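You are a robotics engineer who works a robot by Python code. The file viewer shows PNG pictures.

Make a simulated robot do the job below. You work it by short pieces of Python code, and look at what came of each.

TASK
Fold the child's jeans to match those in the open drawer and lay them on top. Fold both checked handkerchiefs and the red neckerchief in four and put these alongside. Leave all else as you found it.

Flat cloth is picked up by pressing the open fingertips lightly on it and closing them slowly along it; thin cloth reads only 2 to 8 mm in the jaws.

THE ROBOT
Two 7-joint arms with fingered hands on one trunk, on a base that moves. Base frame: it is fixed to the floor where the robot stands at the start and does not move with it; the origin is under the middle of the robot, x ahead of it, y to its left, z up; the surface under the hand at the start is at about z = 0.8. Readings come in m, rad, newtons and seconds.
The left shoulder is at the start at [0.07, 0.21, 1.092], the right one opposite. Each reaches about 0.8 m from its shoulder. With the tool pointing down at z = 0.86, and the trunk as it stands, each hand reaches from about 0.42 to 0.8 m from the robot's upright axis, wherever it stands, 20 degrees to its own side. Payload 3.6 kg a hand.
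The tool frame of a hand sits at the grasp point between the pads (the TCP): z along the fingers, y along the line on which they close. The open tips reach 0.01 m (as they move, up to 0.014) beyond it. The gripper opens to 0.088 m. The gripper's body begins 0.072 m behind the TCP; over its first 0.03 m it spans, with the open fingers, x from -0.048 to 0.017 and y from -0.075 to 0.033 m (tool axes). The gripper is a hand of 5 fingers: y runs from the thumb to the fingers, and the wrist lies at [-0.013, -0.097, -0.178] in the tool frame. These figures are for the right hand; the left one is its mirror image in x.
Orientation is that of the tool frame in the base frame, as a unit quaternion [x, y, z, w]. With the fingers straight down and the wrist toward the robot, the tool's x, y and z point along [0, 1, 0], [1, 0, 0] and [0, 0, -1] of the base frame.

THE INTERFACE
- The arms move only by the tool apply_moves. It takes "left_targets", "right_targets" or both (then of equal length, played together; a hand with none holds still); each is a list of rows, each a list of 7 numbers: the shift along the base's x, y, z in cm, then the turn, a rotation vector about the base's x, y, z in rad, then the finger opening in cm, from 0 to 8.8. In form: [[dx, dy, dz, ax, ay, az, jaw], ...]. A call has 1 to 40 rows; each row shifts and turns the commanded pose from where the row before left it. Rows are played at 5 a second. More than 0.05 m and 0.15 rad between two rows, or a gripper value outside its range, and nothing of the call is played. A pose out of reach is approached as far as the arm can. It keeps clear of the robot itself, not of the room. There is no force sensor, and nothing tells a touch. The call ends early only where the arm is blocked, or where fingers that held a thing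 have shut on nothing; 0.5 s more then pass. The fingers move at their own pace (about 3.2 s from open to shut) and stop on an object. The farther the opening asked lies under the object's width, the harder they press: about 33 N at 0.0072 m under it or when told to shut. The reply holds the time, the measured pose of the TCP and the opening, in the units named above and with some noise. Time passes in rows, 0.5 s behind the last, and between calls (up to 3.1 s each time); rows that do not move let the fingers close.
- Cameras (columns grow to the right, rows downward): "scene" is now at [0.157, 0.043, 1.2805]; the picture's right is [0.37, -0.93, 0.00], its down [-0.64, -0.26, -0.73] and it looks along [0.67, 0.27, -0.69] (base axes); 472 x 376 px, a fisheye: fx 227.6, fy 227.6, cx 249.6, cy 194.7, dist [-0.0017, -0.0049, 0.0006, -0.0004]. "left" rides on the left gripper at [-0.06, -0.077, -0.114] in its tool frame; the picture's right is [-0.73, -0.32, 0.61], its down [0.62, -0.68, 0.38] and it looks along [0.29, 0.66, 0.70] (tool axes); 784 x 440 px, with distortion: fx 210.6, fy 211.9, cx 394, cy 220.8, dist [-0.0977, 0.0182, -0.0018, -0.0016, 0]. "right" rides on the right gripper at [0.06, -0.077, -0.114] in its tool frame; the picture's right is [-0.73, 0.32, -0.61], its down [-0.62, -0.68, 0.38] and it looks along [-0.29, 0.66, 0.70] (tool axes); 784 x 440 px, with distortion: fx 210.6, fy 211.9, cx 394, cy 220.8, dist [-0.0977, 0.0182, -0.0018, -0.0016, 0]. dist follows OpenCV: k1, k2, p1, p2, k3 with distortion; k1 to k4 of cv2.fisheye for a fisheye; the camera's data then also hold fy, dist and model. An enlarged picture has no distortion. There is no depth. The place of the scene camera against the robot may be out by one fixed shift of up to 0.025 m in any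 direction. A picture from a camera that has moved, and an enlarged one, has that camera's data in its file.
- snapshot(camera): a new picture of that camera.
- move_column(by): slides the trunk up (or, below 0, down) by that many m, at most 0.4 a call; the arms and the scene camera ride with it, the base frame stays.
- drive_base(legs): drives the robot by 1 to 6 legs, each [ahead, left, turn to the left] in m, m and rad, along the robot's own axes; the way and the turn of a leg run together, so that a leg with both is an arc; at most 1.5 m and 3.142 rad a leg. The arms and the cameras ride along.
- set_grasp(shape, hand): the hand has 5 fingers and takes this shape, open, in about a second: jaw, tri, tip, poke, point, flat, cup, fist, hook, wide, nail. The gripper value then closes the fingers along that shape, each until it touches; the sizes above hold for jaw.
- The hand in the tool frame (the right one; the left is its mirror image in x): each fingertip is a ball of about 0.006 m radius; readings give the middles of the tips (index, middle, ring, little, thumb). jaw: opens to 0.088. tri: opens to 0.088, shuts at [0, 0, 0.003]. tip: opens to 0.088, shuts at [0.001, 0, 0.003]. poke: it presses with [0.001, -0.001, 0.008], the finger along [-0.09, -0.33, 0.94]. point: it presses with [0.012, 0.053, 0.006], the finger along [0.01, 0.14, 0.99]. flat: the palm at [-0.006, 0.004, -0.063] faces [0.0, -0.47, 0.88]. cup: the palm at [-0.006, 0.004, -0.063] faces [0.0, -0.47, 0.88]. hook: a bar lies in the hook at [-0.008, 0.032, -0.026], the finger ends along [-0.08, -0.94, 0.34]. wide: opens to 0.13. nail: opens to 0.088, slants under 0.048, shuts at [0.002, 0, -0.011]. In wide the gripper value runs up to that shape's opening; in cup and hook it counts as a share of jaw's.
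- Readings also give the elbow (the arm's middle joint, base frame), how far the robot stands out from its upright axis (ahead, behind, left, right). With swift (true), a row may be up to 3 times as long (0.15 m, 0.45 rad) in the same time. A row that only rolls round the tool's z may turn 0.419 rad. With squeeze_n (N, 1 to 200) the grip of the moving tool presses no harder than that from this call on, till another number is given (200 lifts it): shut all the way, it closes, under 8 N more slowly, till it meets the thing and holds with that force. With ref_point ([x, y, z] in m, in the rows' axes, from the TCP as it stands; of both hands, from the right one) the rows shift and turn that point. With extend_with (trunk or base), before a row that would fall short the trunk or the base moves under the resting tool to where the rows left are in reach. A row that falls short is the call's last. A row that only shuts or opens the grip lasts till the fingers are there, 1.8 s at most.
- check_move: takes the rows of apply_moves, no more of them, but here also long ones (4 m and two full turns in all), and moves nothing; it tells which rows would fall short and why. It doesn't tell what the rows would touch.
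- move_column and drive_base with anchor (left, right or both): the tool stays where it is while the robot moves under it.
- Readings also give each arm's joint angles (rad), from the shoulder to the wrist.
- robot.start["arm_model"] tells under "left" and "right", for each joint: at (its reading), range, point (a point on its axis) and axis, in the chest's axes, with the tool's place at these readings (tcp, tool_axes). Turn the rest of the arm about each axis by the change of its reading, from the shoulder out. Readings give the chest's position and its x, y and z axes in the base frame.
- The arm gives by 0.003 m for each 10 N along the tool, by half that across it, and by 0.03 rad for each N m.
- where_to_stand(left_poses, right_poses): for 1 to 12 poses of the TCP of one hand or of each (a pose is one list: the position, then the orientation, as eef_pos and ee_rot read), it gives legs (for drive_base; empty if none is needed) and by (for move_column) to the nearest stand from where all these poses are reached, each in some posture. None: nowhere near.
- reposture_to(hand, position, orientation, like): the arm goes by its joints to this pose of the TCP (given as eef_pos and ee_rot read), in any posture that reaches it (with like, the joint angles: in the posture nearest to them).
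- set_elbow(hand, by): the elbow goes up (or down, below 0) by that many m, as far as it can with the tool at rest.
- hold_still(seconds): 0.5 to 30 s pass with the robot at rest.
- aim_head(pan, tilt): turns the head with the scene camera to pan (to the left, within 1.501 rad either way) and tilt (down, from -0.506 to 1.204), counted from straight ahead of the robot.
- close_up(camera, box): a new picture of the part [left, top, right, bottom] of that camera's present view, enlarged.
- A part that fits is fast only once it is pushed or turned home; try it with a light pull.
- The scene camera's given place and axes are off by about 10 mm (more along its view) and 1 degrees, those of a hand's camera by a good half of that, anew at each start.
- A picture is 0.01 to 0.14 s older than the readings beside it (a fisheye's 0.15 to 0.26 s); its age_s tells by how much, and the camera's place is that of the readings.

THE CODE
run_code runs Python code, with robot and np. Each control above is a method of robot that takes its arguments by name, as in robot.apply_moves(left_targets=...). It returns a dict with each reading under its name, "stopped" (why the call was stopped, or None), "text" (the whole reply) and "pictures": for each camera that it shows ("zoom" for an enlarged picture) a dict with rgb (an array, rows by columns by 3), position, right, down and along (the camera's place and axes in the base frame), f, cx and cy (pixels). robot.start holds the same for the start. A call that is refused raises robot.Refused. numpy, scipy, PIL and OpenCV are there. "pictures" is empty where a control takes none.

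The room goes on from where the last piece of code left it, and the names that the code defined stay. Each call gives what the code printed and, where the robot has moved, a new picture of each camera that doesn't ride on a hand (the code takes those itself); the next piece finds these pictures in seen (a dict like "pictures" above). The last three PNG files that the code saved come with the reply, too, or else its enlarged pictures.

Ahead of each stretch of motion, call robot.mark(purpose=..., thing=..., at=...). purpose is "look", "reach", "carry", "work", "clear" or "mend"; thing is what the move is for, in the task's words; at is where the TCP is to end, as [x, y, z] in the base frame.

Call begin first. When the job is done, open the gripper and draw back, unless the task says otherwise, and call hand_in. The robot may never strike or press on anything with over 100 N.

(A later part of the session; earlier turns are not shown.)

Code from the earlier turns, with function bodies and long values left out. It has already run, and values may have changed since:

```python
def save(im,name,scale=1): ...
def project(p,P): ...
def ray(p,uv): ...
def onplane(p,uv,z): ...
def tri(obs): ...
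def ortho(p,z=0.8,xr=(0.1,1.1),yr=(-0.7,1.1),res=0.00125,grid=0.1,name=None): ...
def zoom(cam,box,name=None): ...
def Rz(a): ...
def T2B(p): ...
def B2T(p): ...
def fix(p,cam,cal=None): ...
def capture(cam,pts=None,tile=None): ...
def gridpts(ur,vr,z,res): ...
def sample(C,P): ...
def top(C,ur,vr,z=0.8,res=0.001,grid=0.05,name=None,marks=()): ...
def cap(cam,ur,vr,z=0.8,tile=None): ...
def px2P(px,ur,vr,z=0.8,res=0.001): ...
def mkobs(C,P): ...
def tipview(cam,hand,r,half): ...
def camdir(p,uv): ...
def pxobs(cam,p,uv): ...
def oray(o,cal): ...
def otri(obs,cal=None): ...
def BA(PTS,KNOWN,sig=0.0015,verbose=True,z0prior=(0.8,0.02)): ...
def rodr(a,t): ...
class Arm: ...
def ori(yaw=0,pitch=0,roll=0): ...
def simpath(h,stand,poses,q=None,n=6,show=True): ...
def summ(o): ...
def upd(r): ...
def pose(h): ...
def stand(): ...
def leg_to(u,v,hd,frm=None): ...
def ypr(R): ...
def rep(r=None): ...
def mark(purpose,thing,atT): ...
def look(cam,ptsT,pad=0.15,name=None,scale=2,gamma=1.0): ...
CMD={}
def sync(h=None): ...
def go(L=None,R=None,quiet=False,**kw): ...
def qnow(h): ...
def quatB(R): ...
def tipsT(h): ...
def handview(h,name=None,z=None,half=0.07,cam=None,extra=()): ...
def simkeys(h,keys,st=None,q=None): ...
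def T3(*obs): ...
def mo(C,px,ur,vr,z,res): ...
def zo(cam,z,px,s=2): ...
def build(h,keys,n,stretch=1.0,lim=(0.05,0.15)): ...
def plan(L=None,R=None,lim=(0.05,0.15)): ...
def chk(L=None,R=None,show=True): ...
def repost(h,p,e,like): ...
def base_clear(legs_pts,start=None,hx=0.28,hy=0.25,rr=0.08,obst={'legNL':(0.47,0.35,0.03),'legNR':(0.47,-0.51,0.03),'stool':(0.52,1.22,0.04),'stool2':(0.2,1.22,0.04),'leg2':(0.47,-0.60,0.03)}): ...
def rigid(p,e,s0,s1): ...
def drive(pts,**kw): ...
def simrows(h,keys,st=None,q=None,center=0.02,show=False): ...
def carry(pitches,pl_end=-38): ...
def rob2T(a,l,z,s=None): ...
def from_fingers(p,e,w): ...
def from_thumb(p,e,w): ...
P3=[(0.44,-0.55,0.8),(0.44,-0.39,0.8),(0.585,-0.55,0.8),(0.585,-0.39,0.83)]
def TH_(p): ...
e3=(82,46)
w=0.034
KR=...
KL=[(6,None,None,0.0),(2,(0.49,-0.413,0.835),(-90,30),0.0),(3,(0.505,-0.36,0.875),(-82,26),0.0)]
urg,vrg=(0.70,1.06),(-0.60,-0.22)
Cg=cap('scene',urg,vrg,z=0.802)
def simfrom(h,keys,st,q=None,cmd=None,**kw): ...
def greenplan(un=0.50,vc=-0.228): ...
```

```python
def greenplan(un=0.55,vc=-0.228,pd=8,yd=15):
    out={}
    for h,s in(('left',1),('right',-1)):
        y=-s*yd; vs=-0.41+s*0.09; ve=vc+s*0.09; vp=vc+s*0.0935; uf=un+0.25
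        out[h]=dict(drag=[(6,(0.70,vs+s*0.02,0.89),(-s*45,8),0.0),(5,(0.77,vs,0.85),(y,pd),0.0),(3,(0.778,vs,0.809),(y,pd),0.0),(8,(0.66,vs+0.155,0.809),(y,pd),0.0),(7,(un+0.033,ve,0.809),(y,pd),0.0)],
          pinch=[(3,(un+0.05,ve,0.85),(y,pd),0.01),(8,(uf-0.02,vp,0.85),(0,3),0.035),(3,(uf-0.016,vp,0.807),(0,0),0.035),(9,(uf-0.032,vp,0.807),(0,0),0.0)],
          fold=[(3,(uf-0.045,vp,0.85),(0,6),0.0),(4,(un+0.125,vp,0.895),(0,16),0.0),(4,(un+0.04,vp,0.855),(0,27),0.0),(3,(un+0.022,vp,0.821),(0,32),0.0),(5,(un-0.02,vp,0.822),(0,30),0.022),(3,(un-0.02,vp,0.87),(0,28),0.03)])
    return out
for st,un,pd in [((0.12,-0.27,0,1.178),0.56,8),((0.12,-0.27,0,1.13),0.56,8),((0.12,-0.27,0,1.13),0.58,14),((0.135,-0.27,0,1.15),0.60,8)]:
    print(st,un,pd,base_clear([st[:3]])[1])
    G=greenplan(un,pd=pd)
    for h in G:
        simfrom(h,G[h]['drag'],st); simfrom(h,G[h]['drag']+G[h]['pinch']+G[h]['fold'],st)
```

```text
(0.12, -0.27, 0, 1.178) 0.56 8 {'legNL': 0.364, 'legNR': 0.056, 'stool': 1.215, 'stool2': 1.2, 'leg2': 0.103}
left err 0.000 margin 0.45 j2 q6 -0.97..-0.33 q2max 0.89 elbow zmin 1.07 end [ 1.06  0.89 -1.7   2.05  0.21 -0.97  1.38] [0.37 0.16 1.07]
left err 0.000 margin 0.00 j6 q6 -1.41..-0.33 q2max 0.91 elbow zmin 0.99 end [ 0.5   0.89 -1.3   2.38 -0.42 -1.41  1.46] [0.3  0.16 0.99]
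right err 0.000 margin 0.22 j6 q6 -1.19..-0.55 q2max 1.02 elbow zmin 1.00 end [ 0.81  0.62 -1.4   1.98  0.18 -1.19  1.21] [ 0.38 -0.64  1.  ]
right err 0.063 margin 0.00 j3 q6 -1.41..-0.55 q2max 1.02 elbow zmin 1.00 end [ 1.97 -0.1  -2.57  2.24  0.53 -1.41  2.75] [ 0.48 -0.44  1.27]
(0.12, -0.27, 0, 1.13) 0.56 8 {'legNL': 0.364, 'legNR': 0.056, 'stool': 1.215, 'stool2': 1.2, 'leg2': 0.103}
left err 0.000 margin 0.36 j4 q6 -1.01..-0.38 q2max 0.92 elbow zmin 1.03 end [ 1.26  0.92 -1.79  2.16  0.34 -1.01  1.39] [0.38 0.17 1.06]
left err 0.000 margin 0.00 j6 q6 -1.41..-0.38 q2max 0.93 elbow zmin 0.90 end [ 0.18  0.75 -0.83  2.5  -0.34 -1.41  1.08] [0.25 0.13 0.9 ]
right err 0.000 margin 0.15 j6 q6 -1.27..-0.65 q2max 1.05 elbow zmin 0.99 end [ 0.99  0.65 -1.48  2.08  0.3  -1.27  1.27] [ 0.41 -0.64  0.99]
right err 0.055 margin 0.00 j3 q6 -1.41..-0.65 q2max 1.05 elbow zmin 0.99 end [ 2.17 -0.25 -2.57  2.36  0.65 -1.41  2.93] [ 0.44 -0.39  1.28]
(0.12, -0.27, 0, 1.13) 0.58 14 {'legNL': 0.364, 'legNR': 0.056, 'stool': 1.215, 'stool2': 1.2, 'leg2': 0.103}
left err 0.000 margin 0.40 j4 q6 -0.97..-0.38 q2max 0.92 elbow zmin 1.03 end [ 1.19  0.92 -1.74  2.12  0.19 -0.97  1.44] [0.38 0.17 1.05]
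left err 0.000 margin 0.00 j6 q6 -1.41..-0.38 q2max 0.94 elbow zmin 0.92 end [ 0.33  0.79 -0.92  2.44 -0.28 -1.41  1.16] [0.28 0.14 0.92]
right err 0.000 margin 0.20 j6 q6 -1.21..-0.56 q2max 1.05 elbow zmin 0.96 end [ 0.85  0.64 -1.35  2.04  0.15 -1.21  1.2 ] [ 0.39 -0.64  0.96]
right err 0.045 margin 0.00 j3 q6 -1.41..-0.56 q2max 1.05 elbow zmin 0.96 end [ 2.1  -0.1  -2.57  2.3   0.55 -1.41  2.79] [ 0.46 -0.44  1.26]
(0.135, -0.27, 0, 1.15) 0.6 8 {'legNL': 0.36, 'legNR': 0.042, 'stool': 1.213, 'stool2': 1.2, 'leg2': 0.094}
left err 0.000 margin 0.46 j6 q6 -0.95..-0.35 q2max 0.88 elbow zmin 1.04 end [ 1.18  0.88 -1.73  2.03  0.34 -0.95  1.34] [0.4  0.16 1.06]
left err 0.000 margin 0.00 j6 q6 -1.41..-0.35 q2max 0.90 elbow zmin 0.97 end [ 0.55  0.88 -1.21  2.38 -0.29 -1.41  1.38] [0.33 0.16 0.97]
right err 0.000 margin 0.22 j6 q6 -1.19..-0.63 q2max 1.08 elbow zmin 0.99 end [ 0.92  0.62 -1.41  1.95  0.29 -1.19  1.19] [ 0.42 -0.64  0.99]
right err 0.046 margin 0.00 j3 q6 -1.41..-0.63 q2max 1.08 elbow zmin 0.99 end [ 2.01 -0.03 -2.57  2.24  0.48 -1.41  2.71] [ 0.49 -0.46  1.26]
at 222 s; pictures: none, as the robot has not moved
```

```python
def greenplan(un=0.60,vc=-0.24,pd=8,yd=15):
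    out={}
    for h,s in(('left',1),('right',-1)):
        y=-s*yd; vs=-0.41+s*0.09; ve=vc+s*0.09; vp=vc+s*0.0935; uf=un+0.25
        out[h]=dict(drag=[(6,(0.70,vs+s*0.02,0.89),(-s*45,8),0.0),(5,(0.77,vs,0.85),(y,pd),0.0),(3,(0.778,vs,0.809),(y,pd),0.0),(14,(un+0.033,ve,0.809),(y,pd),0.0)],
          pinch=[(3,(un+0.05,ve,0.85),(y,pd),0.01),(8,(uf-0.02,vp,0.85),(0,3),0.035),(3,(uf-0.016,vp,0.807),(0,0),0.035),(9,(uf-0.032,vp,0.807),(0,0),0.0)],
          fold=[(3,(uf-0.045,vp,0.85),(0,6),0.0),(4,(un+0.125,vp,0.895),(0,16),0.0),(4,(un+0.04,vp,0.855),(0,27),0.0),(3,(un+0.022,vp,0.821),(0,32),0.0),(5,(un-0.02,vp,0.822),(0,30),0.022),(3,(un-0.02,vp,0.87),(0,28),0.03)])
    out['left']['f2']=[(5,(un+0.03,vc+0.02,0.90),(-45,15),0.035),(6,(un+0.06,vc-0.10,0.86),(-90,3),0.035),(3,(un+0.06,vc-0.11,0.808),(-90,1.4),0.035),(8,(un+0.06,vc-0.095,0.808),(-90,1.4),0.0),
        (4,(un+0.06,vc,0.90),(-90,15),0.0),(4,(un+0.06,vc+0.10,0.83),(-90,32),0.0),(4,(un+0.06,vc+0.15,0.83),(-90,32),0.02)]
    return out
for st,un,pd in [((0.12,-0.245,0,1.178),0.60,8),((0.11,-0.245,0,1.178),0.60,12),((0.12,-0.245,0,1.15),0.61,8)]:
    print(st,un,pd,base_clear([st[:3]])[1])
    G=greenplan(un,pd=pd)
    for h in G:
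        simfrom(h,G[h]['drag'],st); simfrom(h,G[h]['drag']+G[h]['pinch']+G[h]['fold'],st)
    h='left'; simfrom(h,G[h]['drag']+G[h]['pinch']+G[h]['fold']+G[h]['f2'],st)
```

```text
(0.12, -0.245, 0, 1.178) 0.6 8 {'legNL': 0.341, 'legNR': 0.067, 'stool': 1.19, 'stool2': 1.175, 'leg2': 0.11}
left err 0.000 margin 0.36 j2 q6 -0.96..-0.31 q2max 0.80 elbow zmin 1.06 end [ 1.12  0.73 -1.71  1.89  0.29 -0.96  1.37] [0.41 0.15 1.07]
left err 0.000 margin 0.00 j6 q6 -1.41..-0.31 q2max 0.80 elbow zmin 0.97 end [ 0.54  0.72 -1.24  2.24 -0.36 -1.41  1.37] [0.32 0.15 0.97]
right err 0.000 margin 0.36 j6 q6 -1.05..-0.52 q2max 1.04 elbow zmin 1.01 end [ 0.82  0.68 -1.34  1.88  0.27 -1.05  1.1 ] [ 0.38 -0.63  1.01]
right err 0.000 margin 0.01 j6 q6 -1.41..-0.52 q2max 1.04 elbow zmin 0.95 end [ 0.47  0.65 -1.16  2.22 -0.39 -1.41  1.29] [ 0.32 -0.62  0.95]
left err 0.000 margin 0.00 j6 q6 -1.41..-0.33 q2max 0.81 elbow zmin 0.97 end [ 0.86  0.63 -1.03  0.94  2.33 -1.27 -1.74] [0.4  0.12 1.02]
(0.11, -0.245, 0, 1.178) 0.6 12 {'legNL': 0.344, 'legNR': 0.075, 'stool': 1.192, 'stool2': 1.175, 'leg2': 0.115}
left err 0.000 margin 0.35 j2 q6 -0.93..-0.32 q2max 0.80 elbow zmin 1.06 end [ 1.1   0.73 -1.7   1.87  0.19 -0.93  1.42] [0.4  0.15 1.06]
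left err 0.000 margin 0.00 j6 q6 -1.41..-0.32 q2max 0.80 elbow zmin 0.98 end [ 0.64  0.73 -1.32  2.21 -0.32 -1.41  1.43] [0.33 0.15 0.98]
right err 0.000 margin 0.40 j6 q6 -1.01..-0.44 q2max 1.01 elbow zmin 0.99 end [ 0.74  0.67 -1.26  1.86  0.18 -1.01  1.08] [ 0.36 -0.63  0.99]
right err 0.001 margin 0.01 j6 q6 -1.40..-0.44 q2max 1.01 elbow zmin 0.96 end [ 0.53  0.66 -1.21  2.2  -0.36 -1.4   1.33] [ 0.32 -0.62  0.96]
left err 0.000 margin 0.00 j6 q6 -1.41..-0.34 q2max 0.81 elbow zmin 0.98 end [ 0.9   0.59 -1.06  0.86  2.35 -1.3  -1.77] [0.4  0.11 1.02]
(0.12, -0.245, 0, 1.15) 0.61 8 {'legNL': 0.341, 'legNR': 0.067, 'stool': 1.19, 'stool2': 1.175, 'leg2': 0.11}
left err 0.000 margin 0.39 j2 q6 -0.97..-0.34 q2max 0.80 elbow zmin 1.04 end [ 1.24  0.73 -1.76  1.91  0.38 -0.97  1.37] [0.42 0.15 1.07]
left err 0.000 margin 0.00 j6 q6 -1.41..-0.34 q2max 0.80 elbow zmin 0.93 end [ 0.45  0.66 -1.04  2.27 -0.31 -1.41  1.19] [0.31 0.13 0.93]
right err 0.000 margin 0.33 j6 q6 -1.08..-0.58 q2max 1.06 elbow zmin 1.00 end [ 0.92  0.69 -1.36  1.9   0.35 -1.08  1.1 ] [ 0.39 -0.63  1.  ]
right err 0.000 margin 0.01 j6 q6 -1.41..-0.58 q2max 1.06 elbow zmin 0.91 end [ 0.38  0.58 -0.97  2.26 -0.35 -1.41  1.1 ] [ 0.3  -0.6   0.91]
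left err 0.000 margin 0.00 j6 q6 -1.41..-0.35 q2max 0.82 elbow zmin 0.92 end [ 0.89  0.63 -0.98  0.97  2.29 -1.29 -1.67] [0.4  0.13 1.  ]
at 222 s; pictures: none, as the robot has not moved
```

```python
mark('reach','green checked handkerchief',(0.778,-0.50,0.81))
drive([(0.11,-0.245,0)])
G=greenplan(0.61,pd=12)
print(chk(L=G['left']['drag'],R=G['right']['drag']))
for h in G: simrows(h,G[h]['drag'])
```

```text
{'legNL': 0.344, 'legNR': 0.075, 'stool': 1.192, 'stool2': 1.175, 'leg2': 0.115}
left [ 0.5873 -0.1914  0.8736] [-81.8  26.1  -0.1] w 0.0 q [ 0.99  0.84 -1.38  1.72  2.14 -0.58 -1.17] elbow [0.37 0.18 1.06]
right [ 0.6425 -0.3856  0.8845] [74.8 28.1  0.1] w 0.0343 q [ 0.83  0.88 -1.05  1.51  2.2  -0.81 -1.3 ] elbow [ 0.34 -0.68  1.04]
stand [ 0.11  -0.241 -0.229  1.177] t 223.9
check (28 rows): every row is in reach
True
left err 0.000 margin 0.35 j2 q6 -0.92..-0.32 q2max 0.80 elbow zmin 1.06 end [ 1.11  0.71 -1.7   1.84  0.21 -0.92  1.41] [0.4  0.15 1.06]
right err 0.000 margin 0.43 j6 q6 -0.98..-0.43 q2max 1.01 elbow zmin 1.00 end [ 0.76  0.66 -1.26  1.83  0.2  -0.98  1.06] [ 0.36 -0.62  1.  ]
at 224 s; pictures: scene
```

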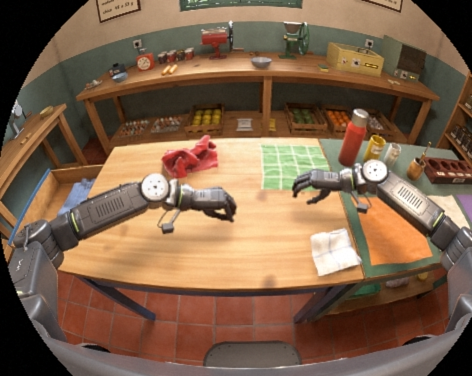

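```python
KL=[(6,(0.70,-0.30,0.885),(-45,8),0.0),(5,(0.775,-0.32,0.845),(-15,12),0.0),(3,(0.781,-0.32,0.8085),(-15,12),0.0)]
KR=[(6,(0.71,-0.49,0.885),(45,8),0.01),(5,(0.77,-0.497,0.845),(15,12),0.0),(3,(0.776,-0.497,0.8085),(15,12),0.0)]
mark('reach','green checked handkerchief',(0.776,-0.497,0.8085))
if chk(L=KL,R=KR): go(L=KL,R=KR,squeeze_n=6)
print(tipsT('left').round(4)); print(tipsT('right').round(4))
PG=[(0.72,-0.57,0.8),(0.72,-0.26,0.8),(1.02,-0.57,0.8),(1.02,-0.26,0.8)]
zs=look('scene',PG,pad=0.05,name='a.png',scale=2)
zl=handview('left','b.png'); zr=handview('right','c.png')
```

```text
check (14 rows): every row is in reach
left dev mm [-0.5 -3.2  0.9] deg [ 0.2  0.  -0.1]
right dev mm [-1.4 -2.8  1.7] deg [-0.2 -0.1  0.2]
left [ 0.7805 -0.3232  0.8094] [-15.1  12.    0.2] w 0.0 q [ 1.18 -0.04 -1.64  0.8   0.52 -0.68  1.12] elbow [ 0.46 -0.08  1.06]
right [ 0.7746 -0.4998  0.8102] [15.2 12.1 -0.2] w 0.0 q [ 1.02  0.75 -1.35  1.22  0.91 -0.46  0.44] elbow [ 0.39 -0.64  1.06]
stand [ 0.11  -0.241 -0.229  1.177] t 227.3
[[ 0.7811 -0.3307  0.806 ]
 [ 0.7833 -0.3137  0.8071]
 [ 0.7863 -0.3016  0.8098]
 [ 0.7889 -0.2872  0.8202]
 [ 0.7787 -0.3215  0.8073]]
[[ 0.7796 -0.4933  0.8076]
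 [ 0.7793 -0.508   0.8084]
 [ 0.7815 -0.5229  0.8093]
 [ 0.7835 -0.5345  0.8205]
 [ 0.7732 -0.4997  0.8075]]
at 228 s; pictures: scene, a.png, b.png, c.png
```

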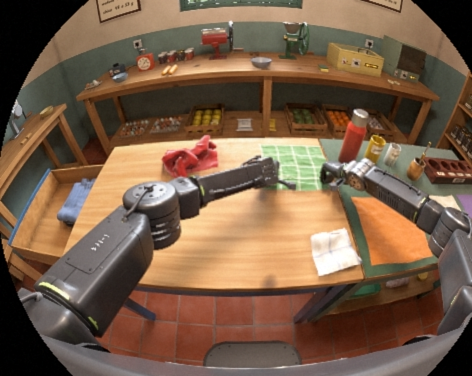

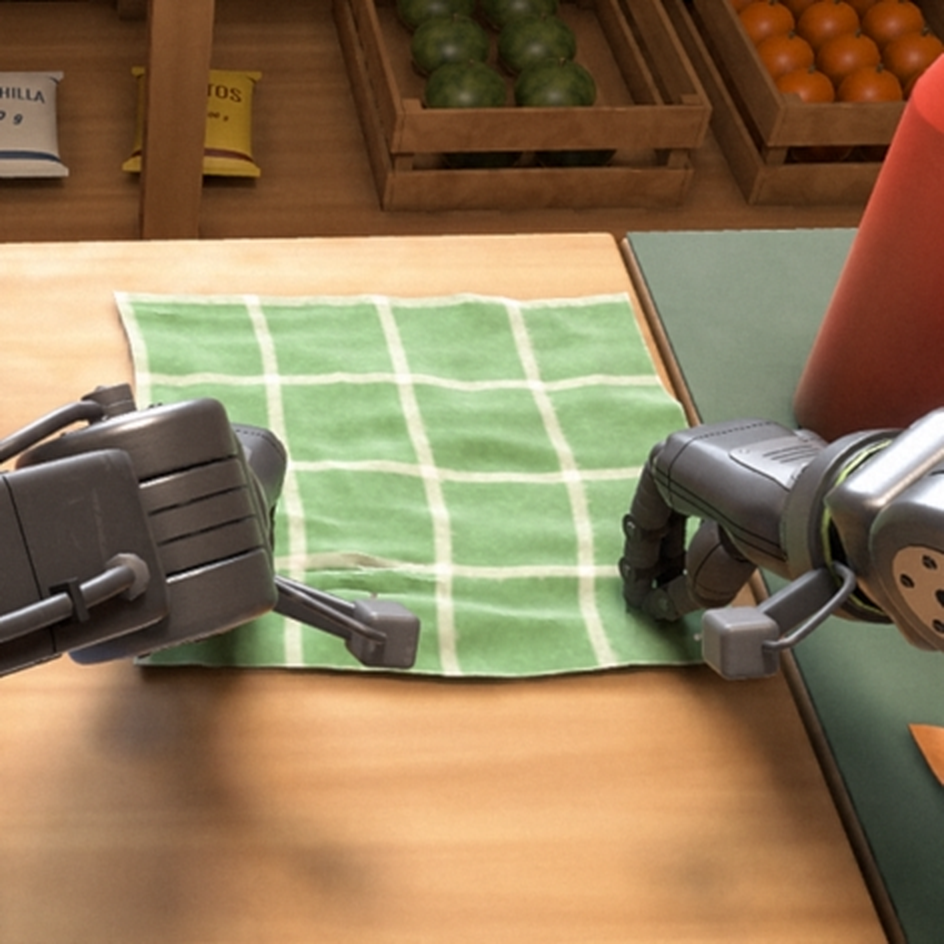

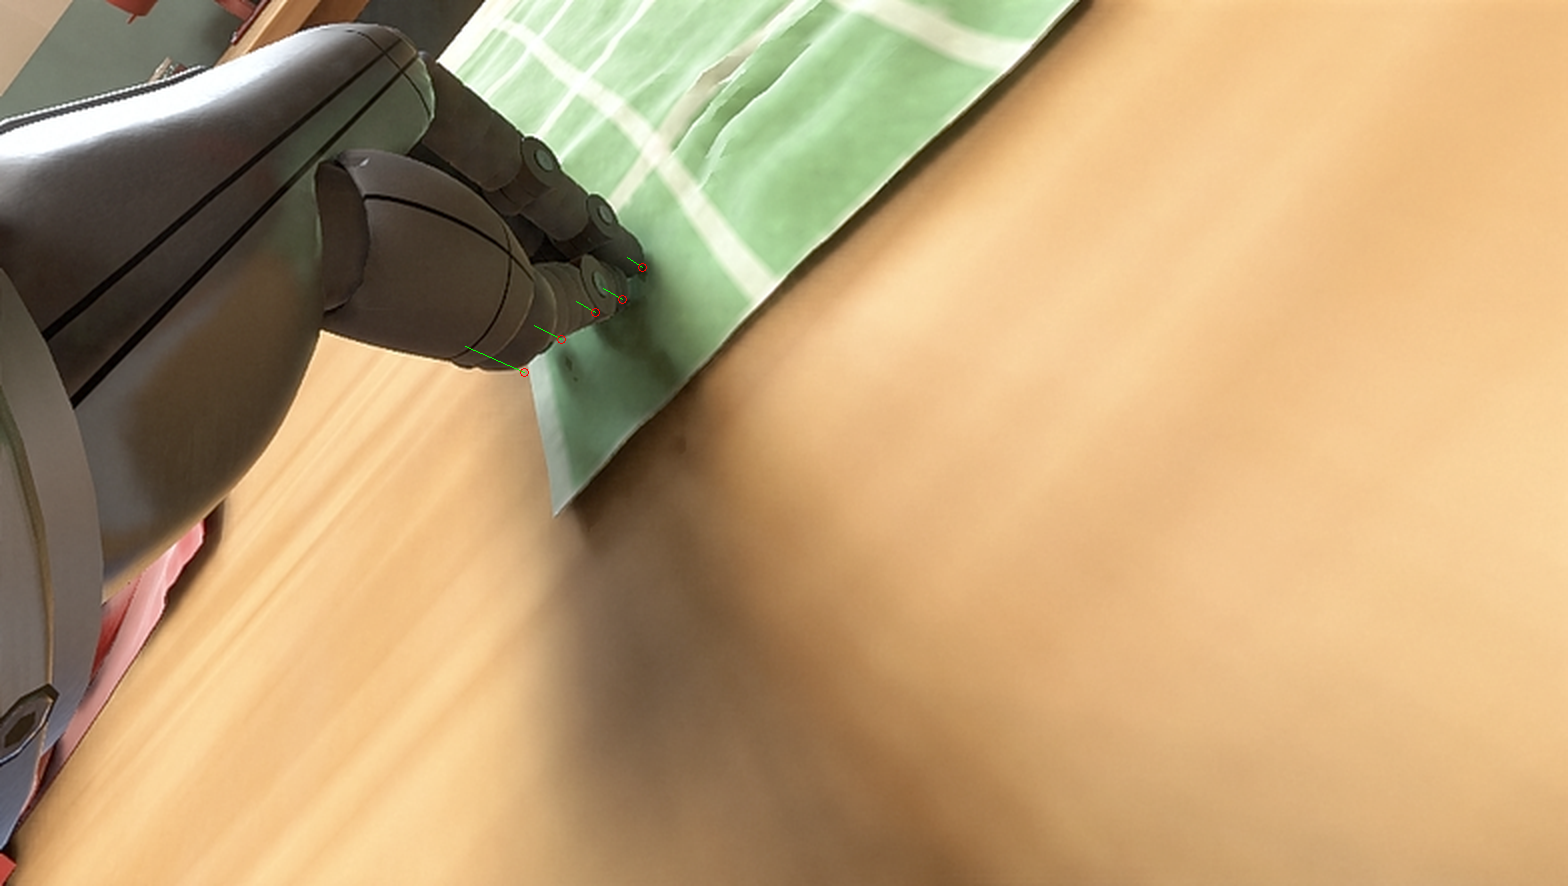

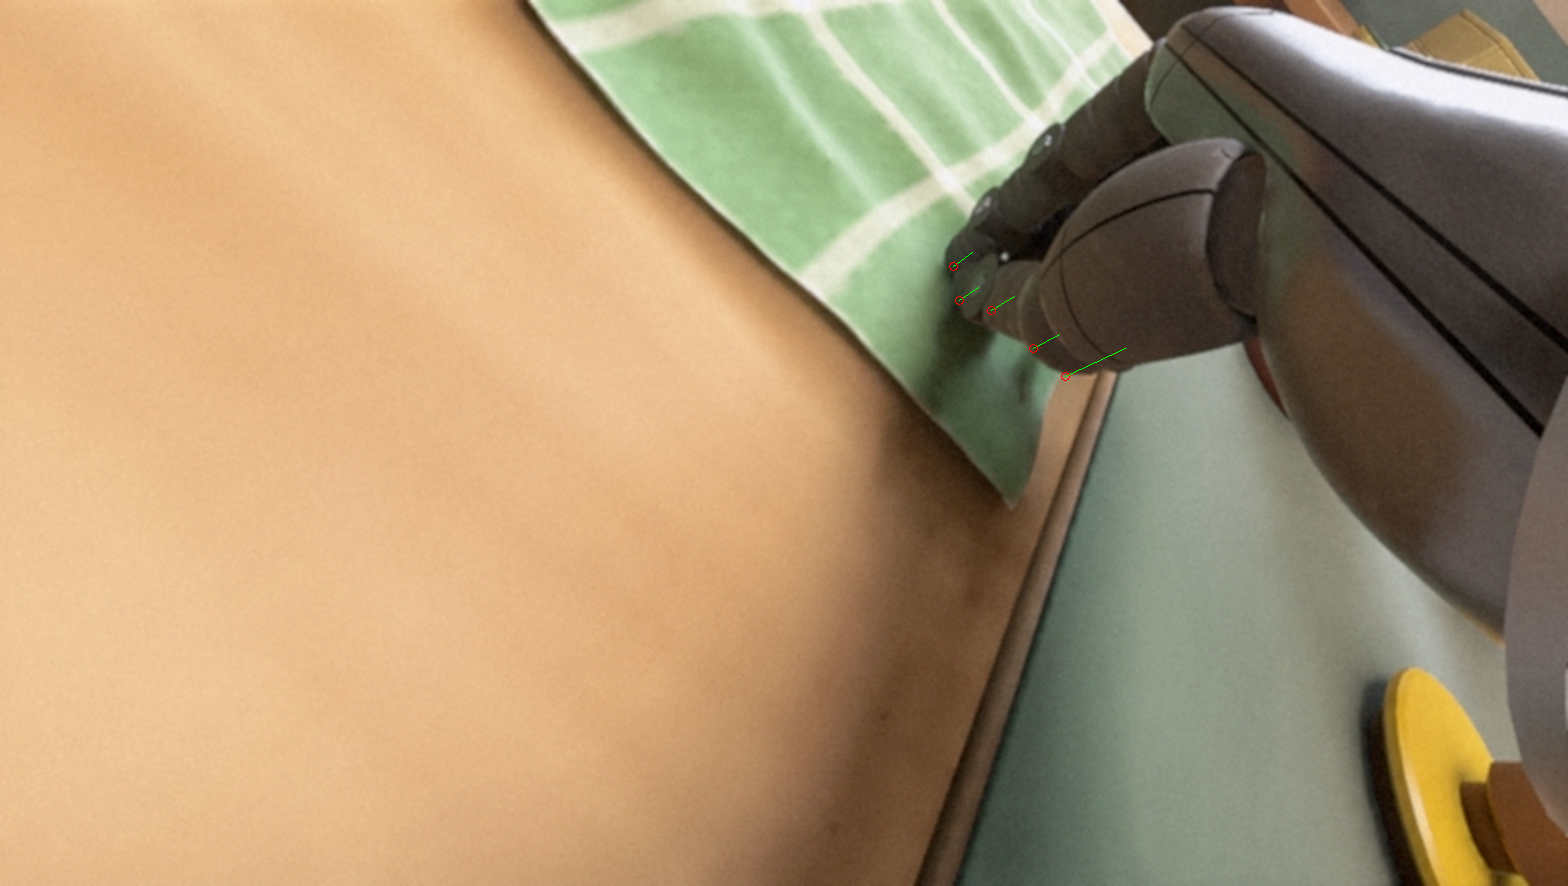

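```python
urr,vrr=(0.74,1.06),(-0.22,0.16)
Cr=cap('scene',urr,vrr,z=0.803)
top(Cr,urr,vrr,z=0.803,res=0.0004,name='a.png')
```

```text
at 228 s; pictures: a.png
```

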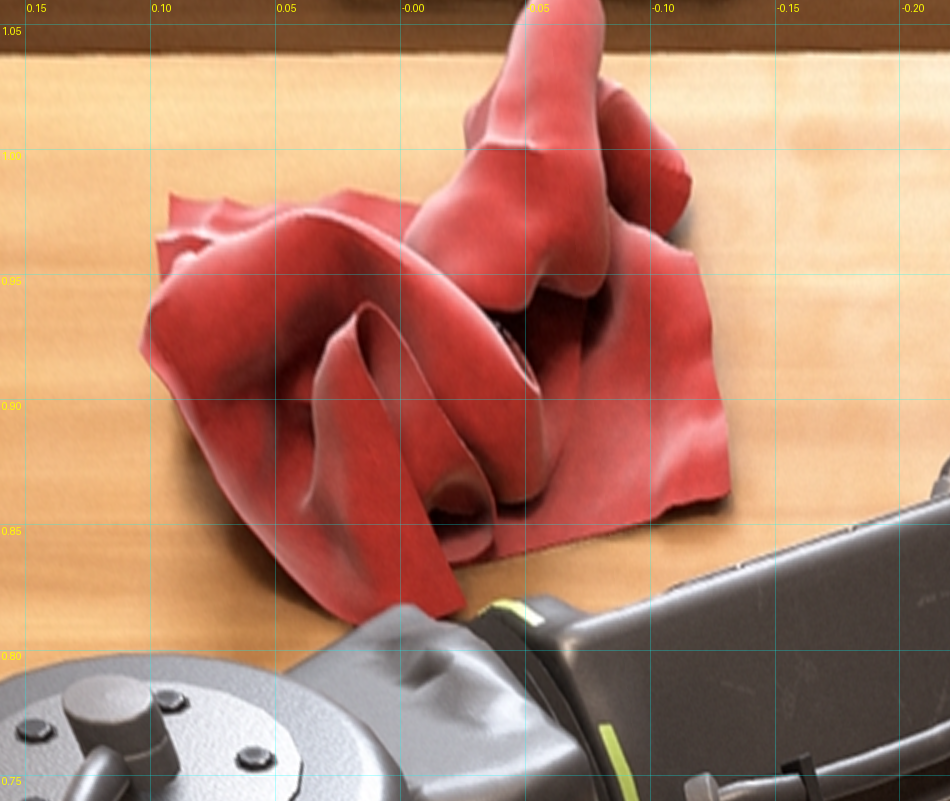

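```python
dL=np.array([-0.159,0.145,0]); dR=np.array([-0.153,0.145,0])
pL=CMD['left'][0].copy(); pR=CMD['right'][0].copy(); pL[2]=pR[2]=0.8082
KL=[(2,pL+0.06*dL,None,0.0),(10,pL+0.94*dL,None,0.0),(2,pL+dL,None,0.0)]
KR=[(2,pR+0.06*dR,None,0.0),(10,pR+0.94*dR,None,0.0),(2,pR+dR,None,0.0)]
KL+=[(3,pL+dL+[0.012,0,0.04],(-12,10),0.012)]; KR+=[(3,pR+dR+[0.012,0,0.04],(12,10),0.012)]
KL+=[(6,(0.77,-0.172,0.875),(0,5),0.035)]; KR+=[(6,(0.77,-0.358,0.875),(0,5),0.035)]
mark('carry','green checked handkerchief',pR+dR)
if chk(L=KL,R=KR): go(L=KL,R=KR)
urg,vrg=(0.54,0.92),(-0.46,-0.06)
Cg=cap('scene',urg,vrg,z=0.802); top(Cg,urg,vrg,z=0.802,res=0.0005,name='a.png')
Cl=cap('left',urg,vrg,z=0.802); top(Cl,urg,vrg,z=0.802,res=0.0005,name='b.png')
Cr=cap('right',urg,vrg,z=0.802); top(Cr,urg,vrg,z=0.802,res=0.0005,name='c.png')
```

```text
check (23 rows): every row is in reach
left dev mm [-0.8 -2.  -1. ] deg [ 0.1 -0.  -0. ]
right dev mm [-0.7 -2.1  0.1] deg [ 0.   0.1 -0.2]
left [ 0.7692 -0.174   0.874 ] [-0.   5.   0.1] w 0.0351 q [ 1.29  0.39 -1.55  1.32  0.65 -1.05  1.18] elbow [0.46 0.06 1.09]
right [ 0.7693 -0.3601  0.8751] [-0.2  4.9  0. ] w 0.0348 q [ 1.04  0.44 -1.14  1.37  0.51 -1.14  0.91] elbow [ 0.43 -0.56  1.04]
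stand [ 0.11  -0.241 -0.229  1.176] t 232.8
at 233 s; pictures: scene, a.png, b.png, c.png
```

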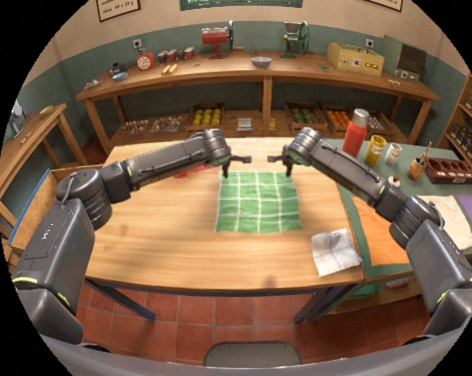

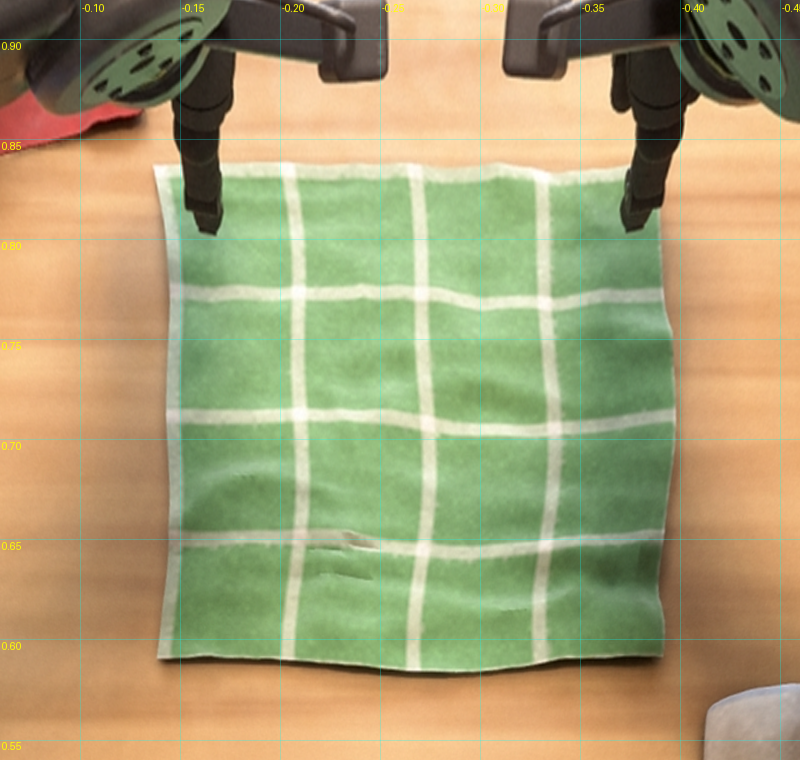

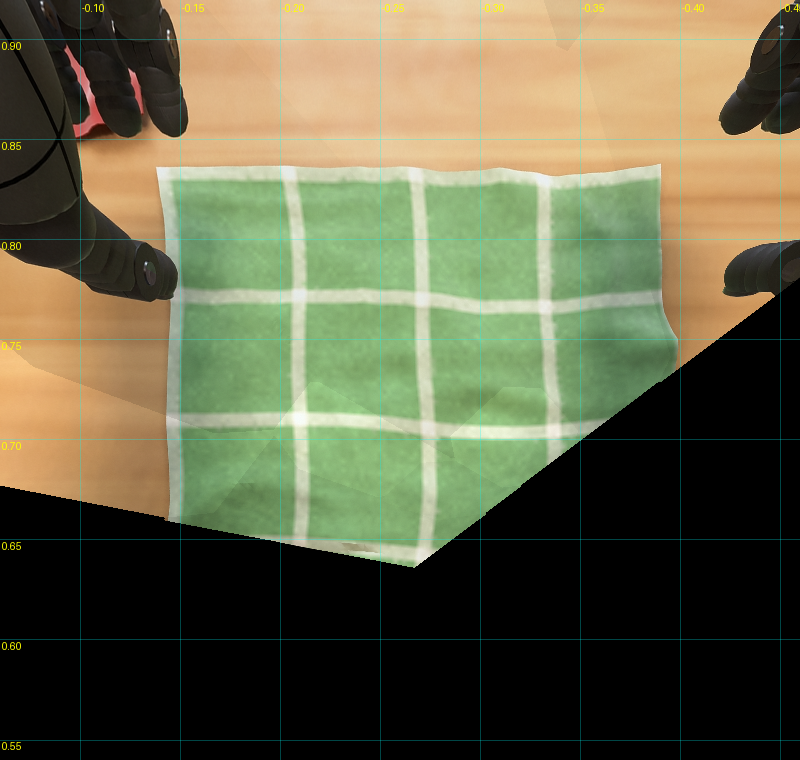

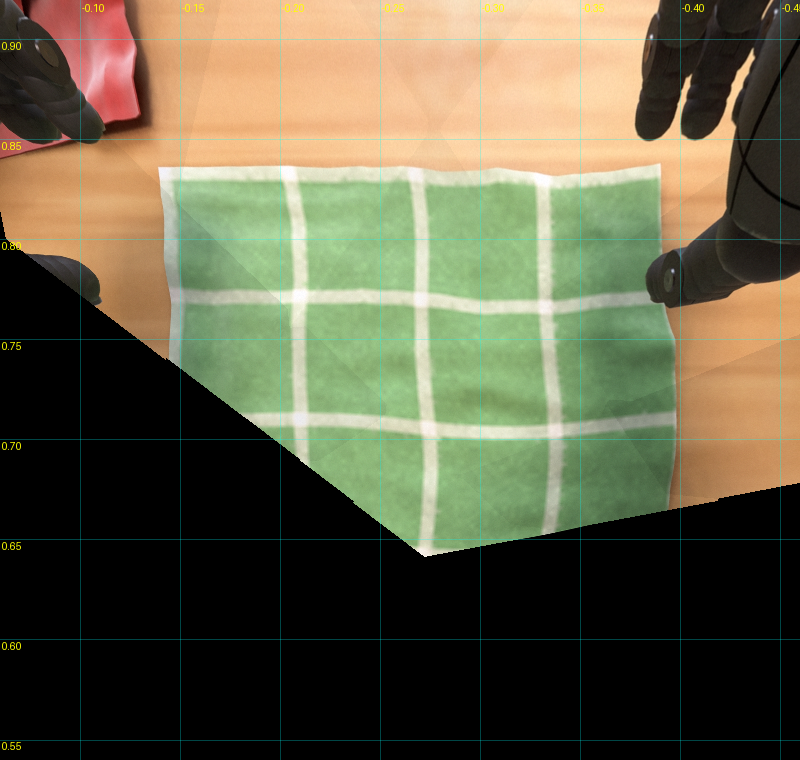

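```python
un=0.591; E={'left':(0.836,-0.171,0.8078),'right':(0.834,-0.358,0.8070)}
PK={};FK={}
for h,(ue,v,z) in E.items():
    w=0.029; ut=ue-0.031+0.0008
    PK[h]=[(4,(ut+w/2+0.006,v,0.835),(0,0),w),(3,(ut+w/2+0.006,v,z),(0,0),w),(8,(ut+0.008,v,z),(0,0),0.003),(2,None,None,0.0),(3,(ut+0.002,v,0.835),(0,3),0.0)]
    FK[h]=[(3,(0.77,v,0.88),(0,10),0.0),(3,(un+0.12,v,0.897),(0,17),0.0),(4,(un+0.04,v,0.858),(0,27),0.0),(3,(un+0.022,v,0.822),(0,32),0.0)]
RK={h:[(5,(un-0.02,E[h][1],0.822),(0,30),0.022),(3,(un-0.02,E[h][1],0.86),(0,29),0.03)] for h in E}
ok=chk(L=PK['left']+FK['left'],R=PK['right']+FK['right'])
for h in E: simrows(h,PK[h]+FK[h]+RK[h])
ok2=chk(L=[(4,)+PK['left'][-1][1:]]+FK['left']+RK['left'],R=[(4,)+PK['right'][-1][1:]]+FK['right']+RK['right'])
mark('reach','green checked handkerchief',PK['right'][1][1])
if ok and ok2:
    go(L=PK['left'],R=PK['right'],squeeze_n=6)
    zl=handview('left','b.png'); zr=handview('right','c.png')
```

```text
check (33 rows): every row is in reach
left err 0.000 margin 0.01 j6 q6 -1.41..-0.73 q2max 0.63 elbow zmin 0.94 end [ 0.46  0.6  -1.18  2.18 -0.45 -1.41  1.3 ] [0.31 0.12 0.94]
right err 0.000 margin 0.08 j6 q6 -1.34..-0.81 q2max 0.76 elbow zmin 0.96 end [ 0.48  0.76 -1.19  2.23 -0.4  -1.34  1.37] [ 0.3  -0.64  0.97]
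check (25 rows): every row is in reach
left dev mm [-0.1 -2.2 -1. ] deg [ 0.   0.2 -0.1]
right dev mm [-0.7 -1.7 -0.1] deg [ 0.2  0.  -0. ]
left [ 0.8077 -0.1732  0.834 ] [-0.1  2.8  0. ] w 0.0091 q [ 1.26  0.24 -1.57  0.94  0.76 -0.87  1.02] elbow [0.47 0.01 1.08]
right [ 0.8051 -0.3597  0.8349] [-0.   3.   0.2] w 0.007 q [ 1.06  0.3  -1.17  1.02  0.56 -0.96  0.79] elbow [ 0.45 -0.52  1.04]
stand [ 0.11  -0.241 -0.229  1.178] t 238.5
at 239 s; pictures: scene, b.png, c.png
```

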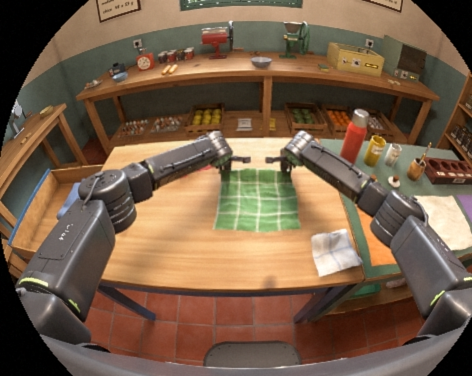

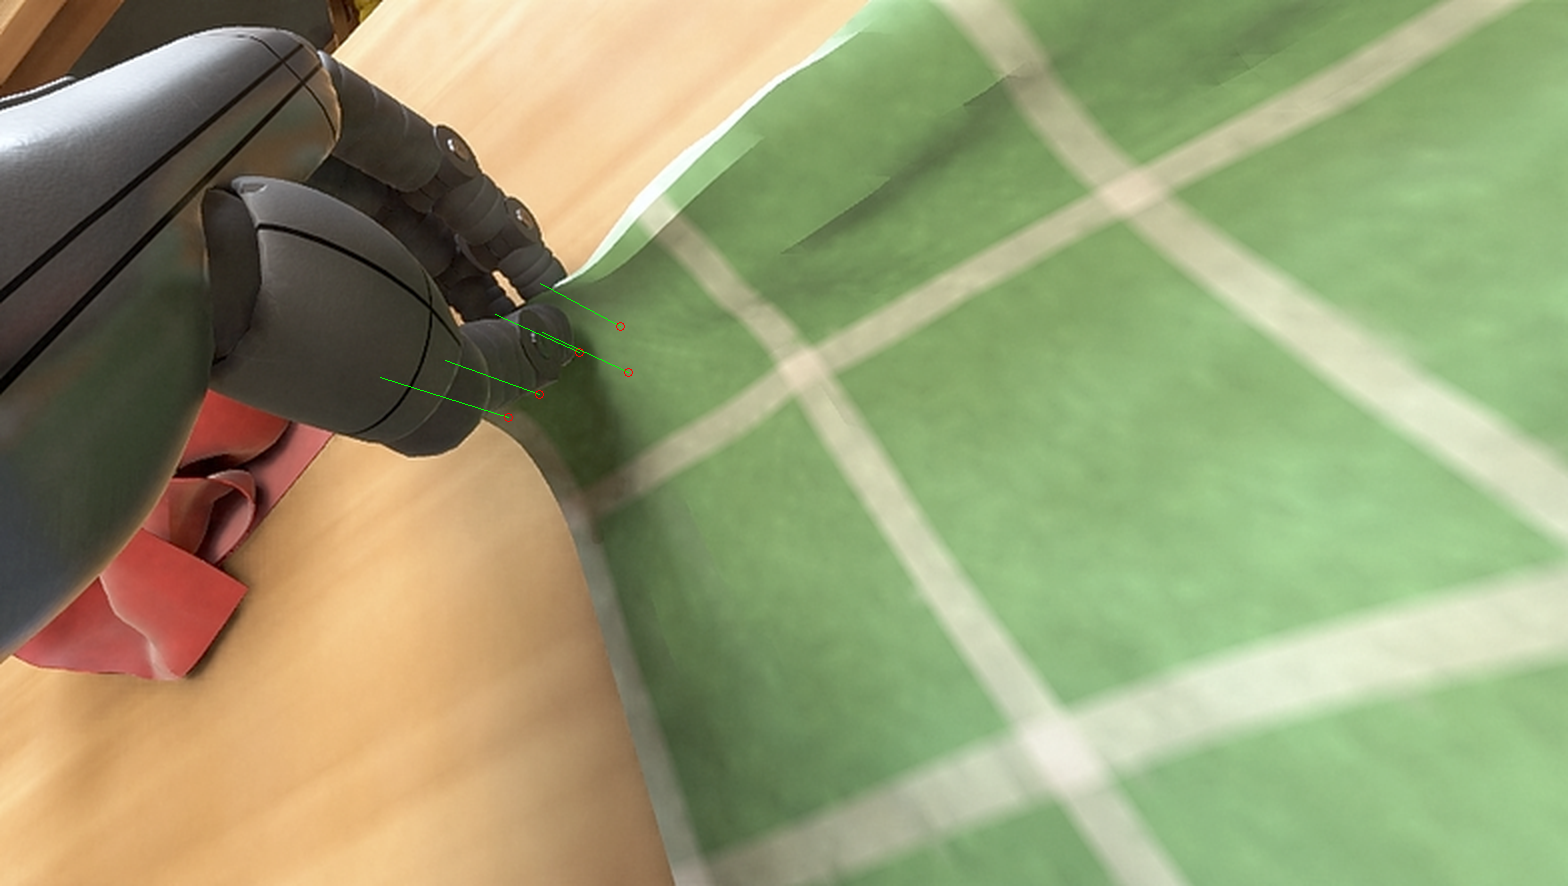

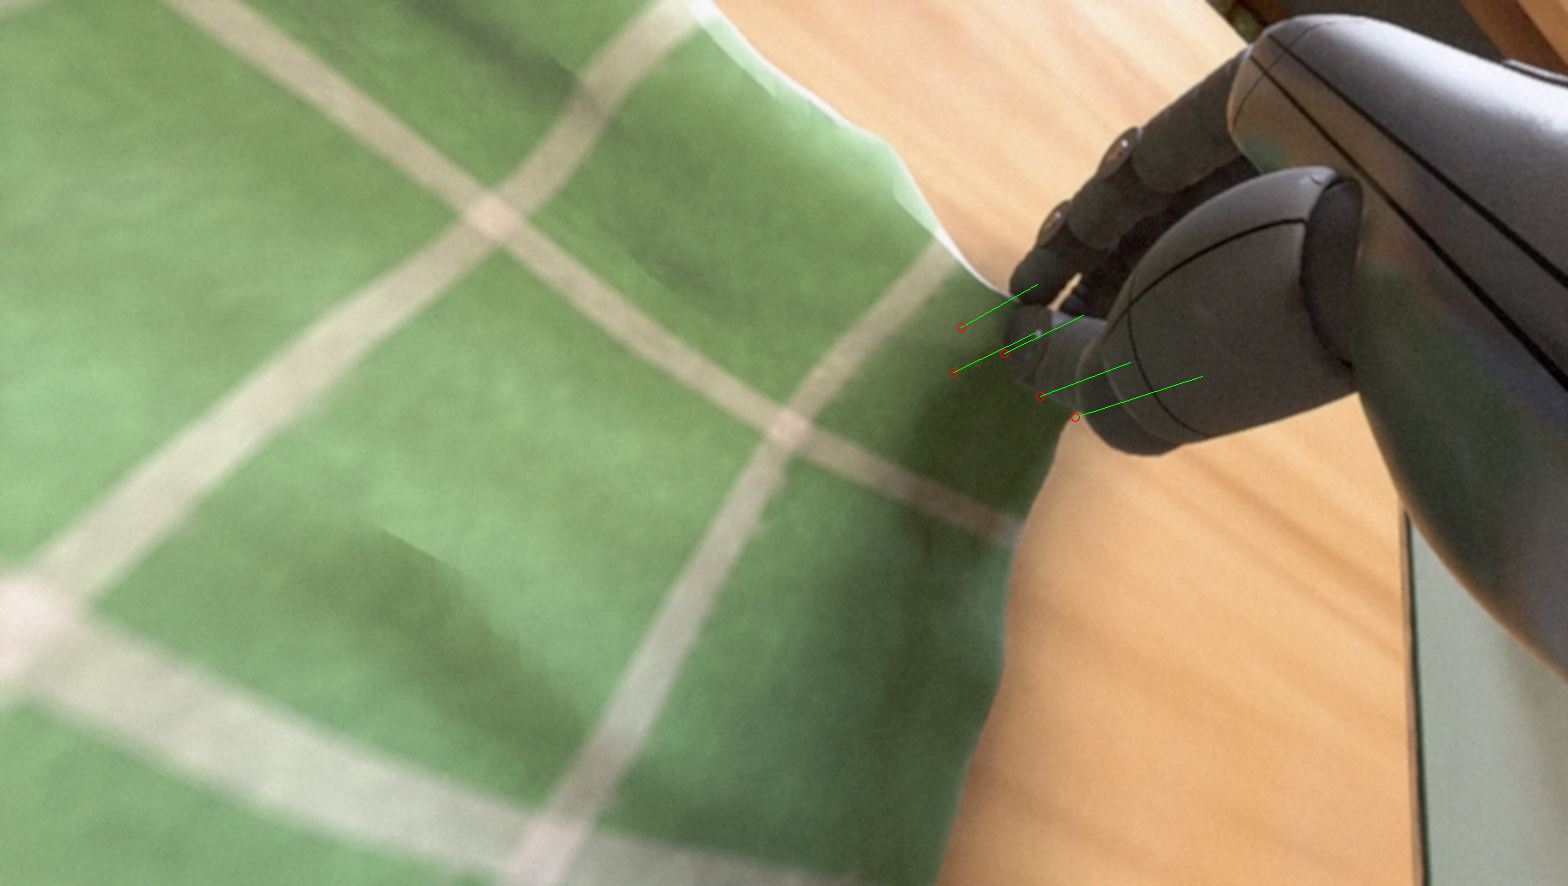

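```python
FK={h:[(3,(0.772,E[h][1],0.875),(0,10),0.0),(3,(un+0.12,E[h][1],0.893),(0,17),0.0),(4,(un+0.045,E[h][1],0.860),(0,27),0.0),(3,(un+0.022,E[h][1],0.822),(0,32),0.0)] for h in E}
mark('work','green checked handkerchief',FK['right'][-1][1])
if chk(L=FK['left'],R=FK['right']): go(L=FK['left'],R=FK['right'])
PG=[(0.57,-0.41,0.8),(0.57,-0.12,0.8),(0.75,-0.41,0.8),(0.75,-0.12,0.8)]
zs=look('scene',PG,pad=0.03,name='a.png',scale=2)
zl=handview('left','b.png',half=0.06); zr=handview('right','c.png',half=0.06)
```

```text
check (13 rows): every row is in reach
left dev mm [-1.2 -2.1 -1.4] deg [-0.   0.3  0. ]
right dev mm [-1.6 -1.8  0. ] deg [-0.   0.1 -0.2]
left [ 0.6118 -0.1731  0.8206] [ 0.1 31.7 -0.1] w 0.0086 q [ 0.9   0.6  -1.71  1.96 -0.38 -1.42  1.76] elbow [0.39 0.12 1.01]
right [ 0.6114 -0.3598  0.822 ] [-0.2 31.9 -0. ] w 0.007 q [ 0.55  0.72 -1.29  2.01 -0.49 -1.21  1.52] elbow [ 0.31 -0.64  0.97]
stand [ 0.11  -0.241 -0.229  1.177] t 241.9
at 242 s; pictures: scene, a.png, b.png, c.png
```

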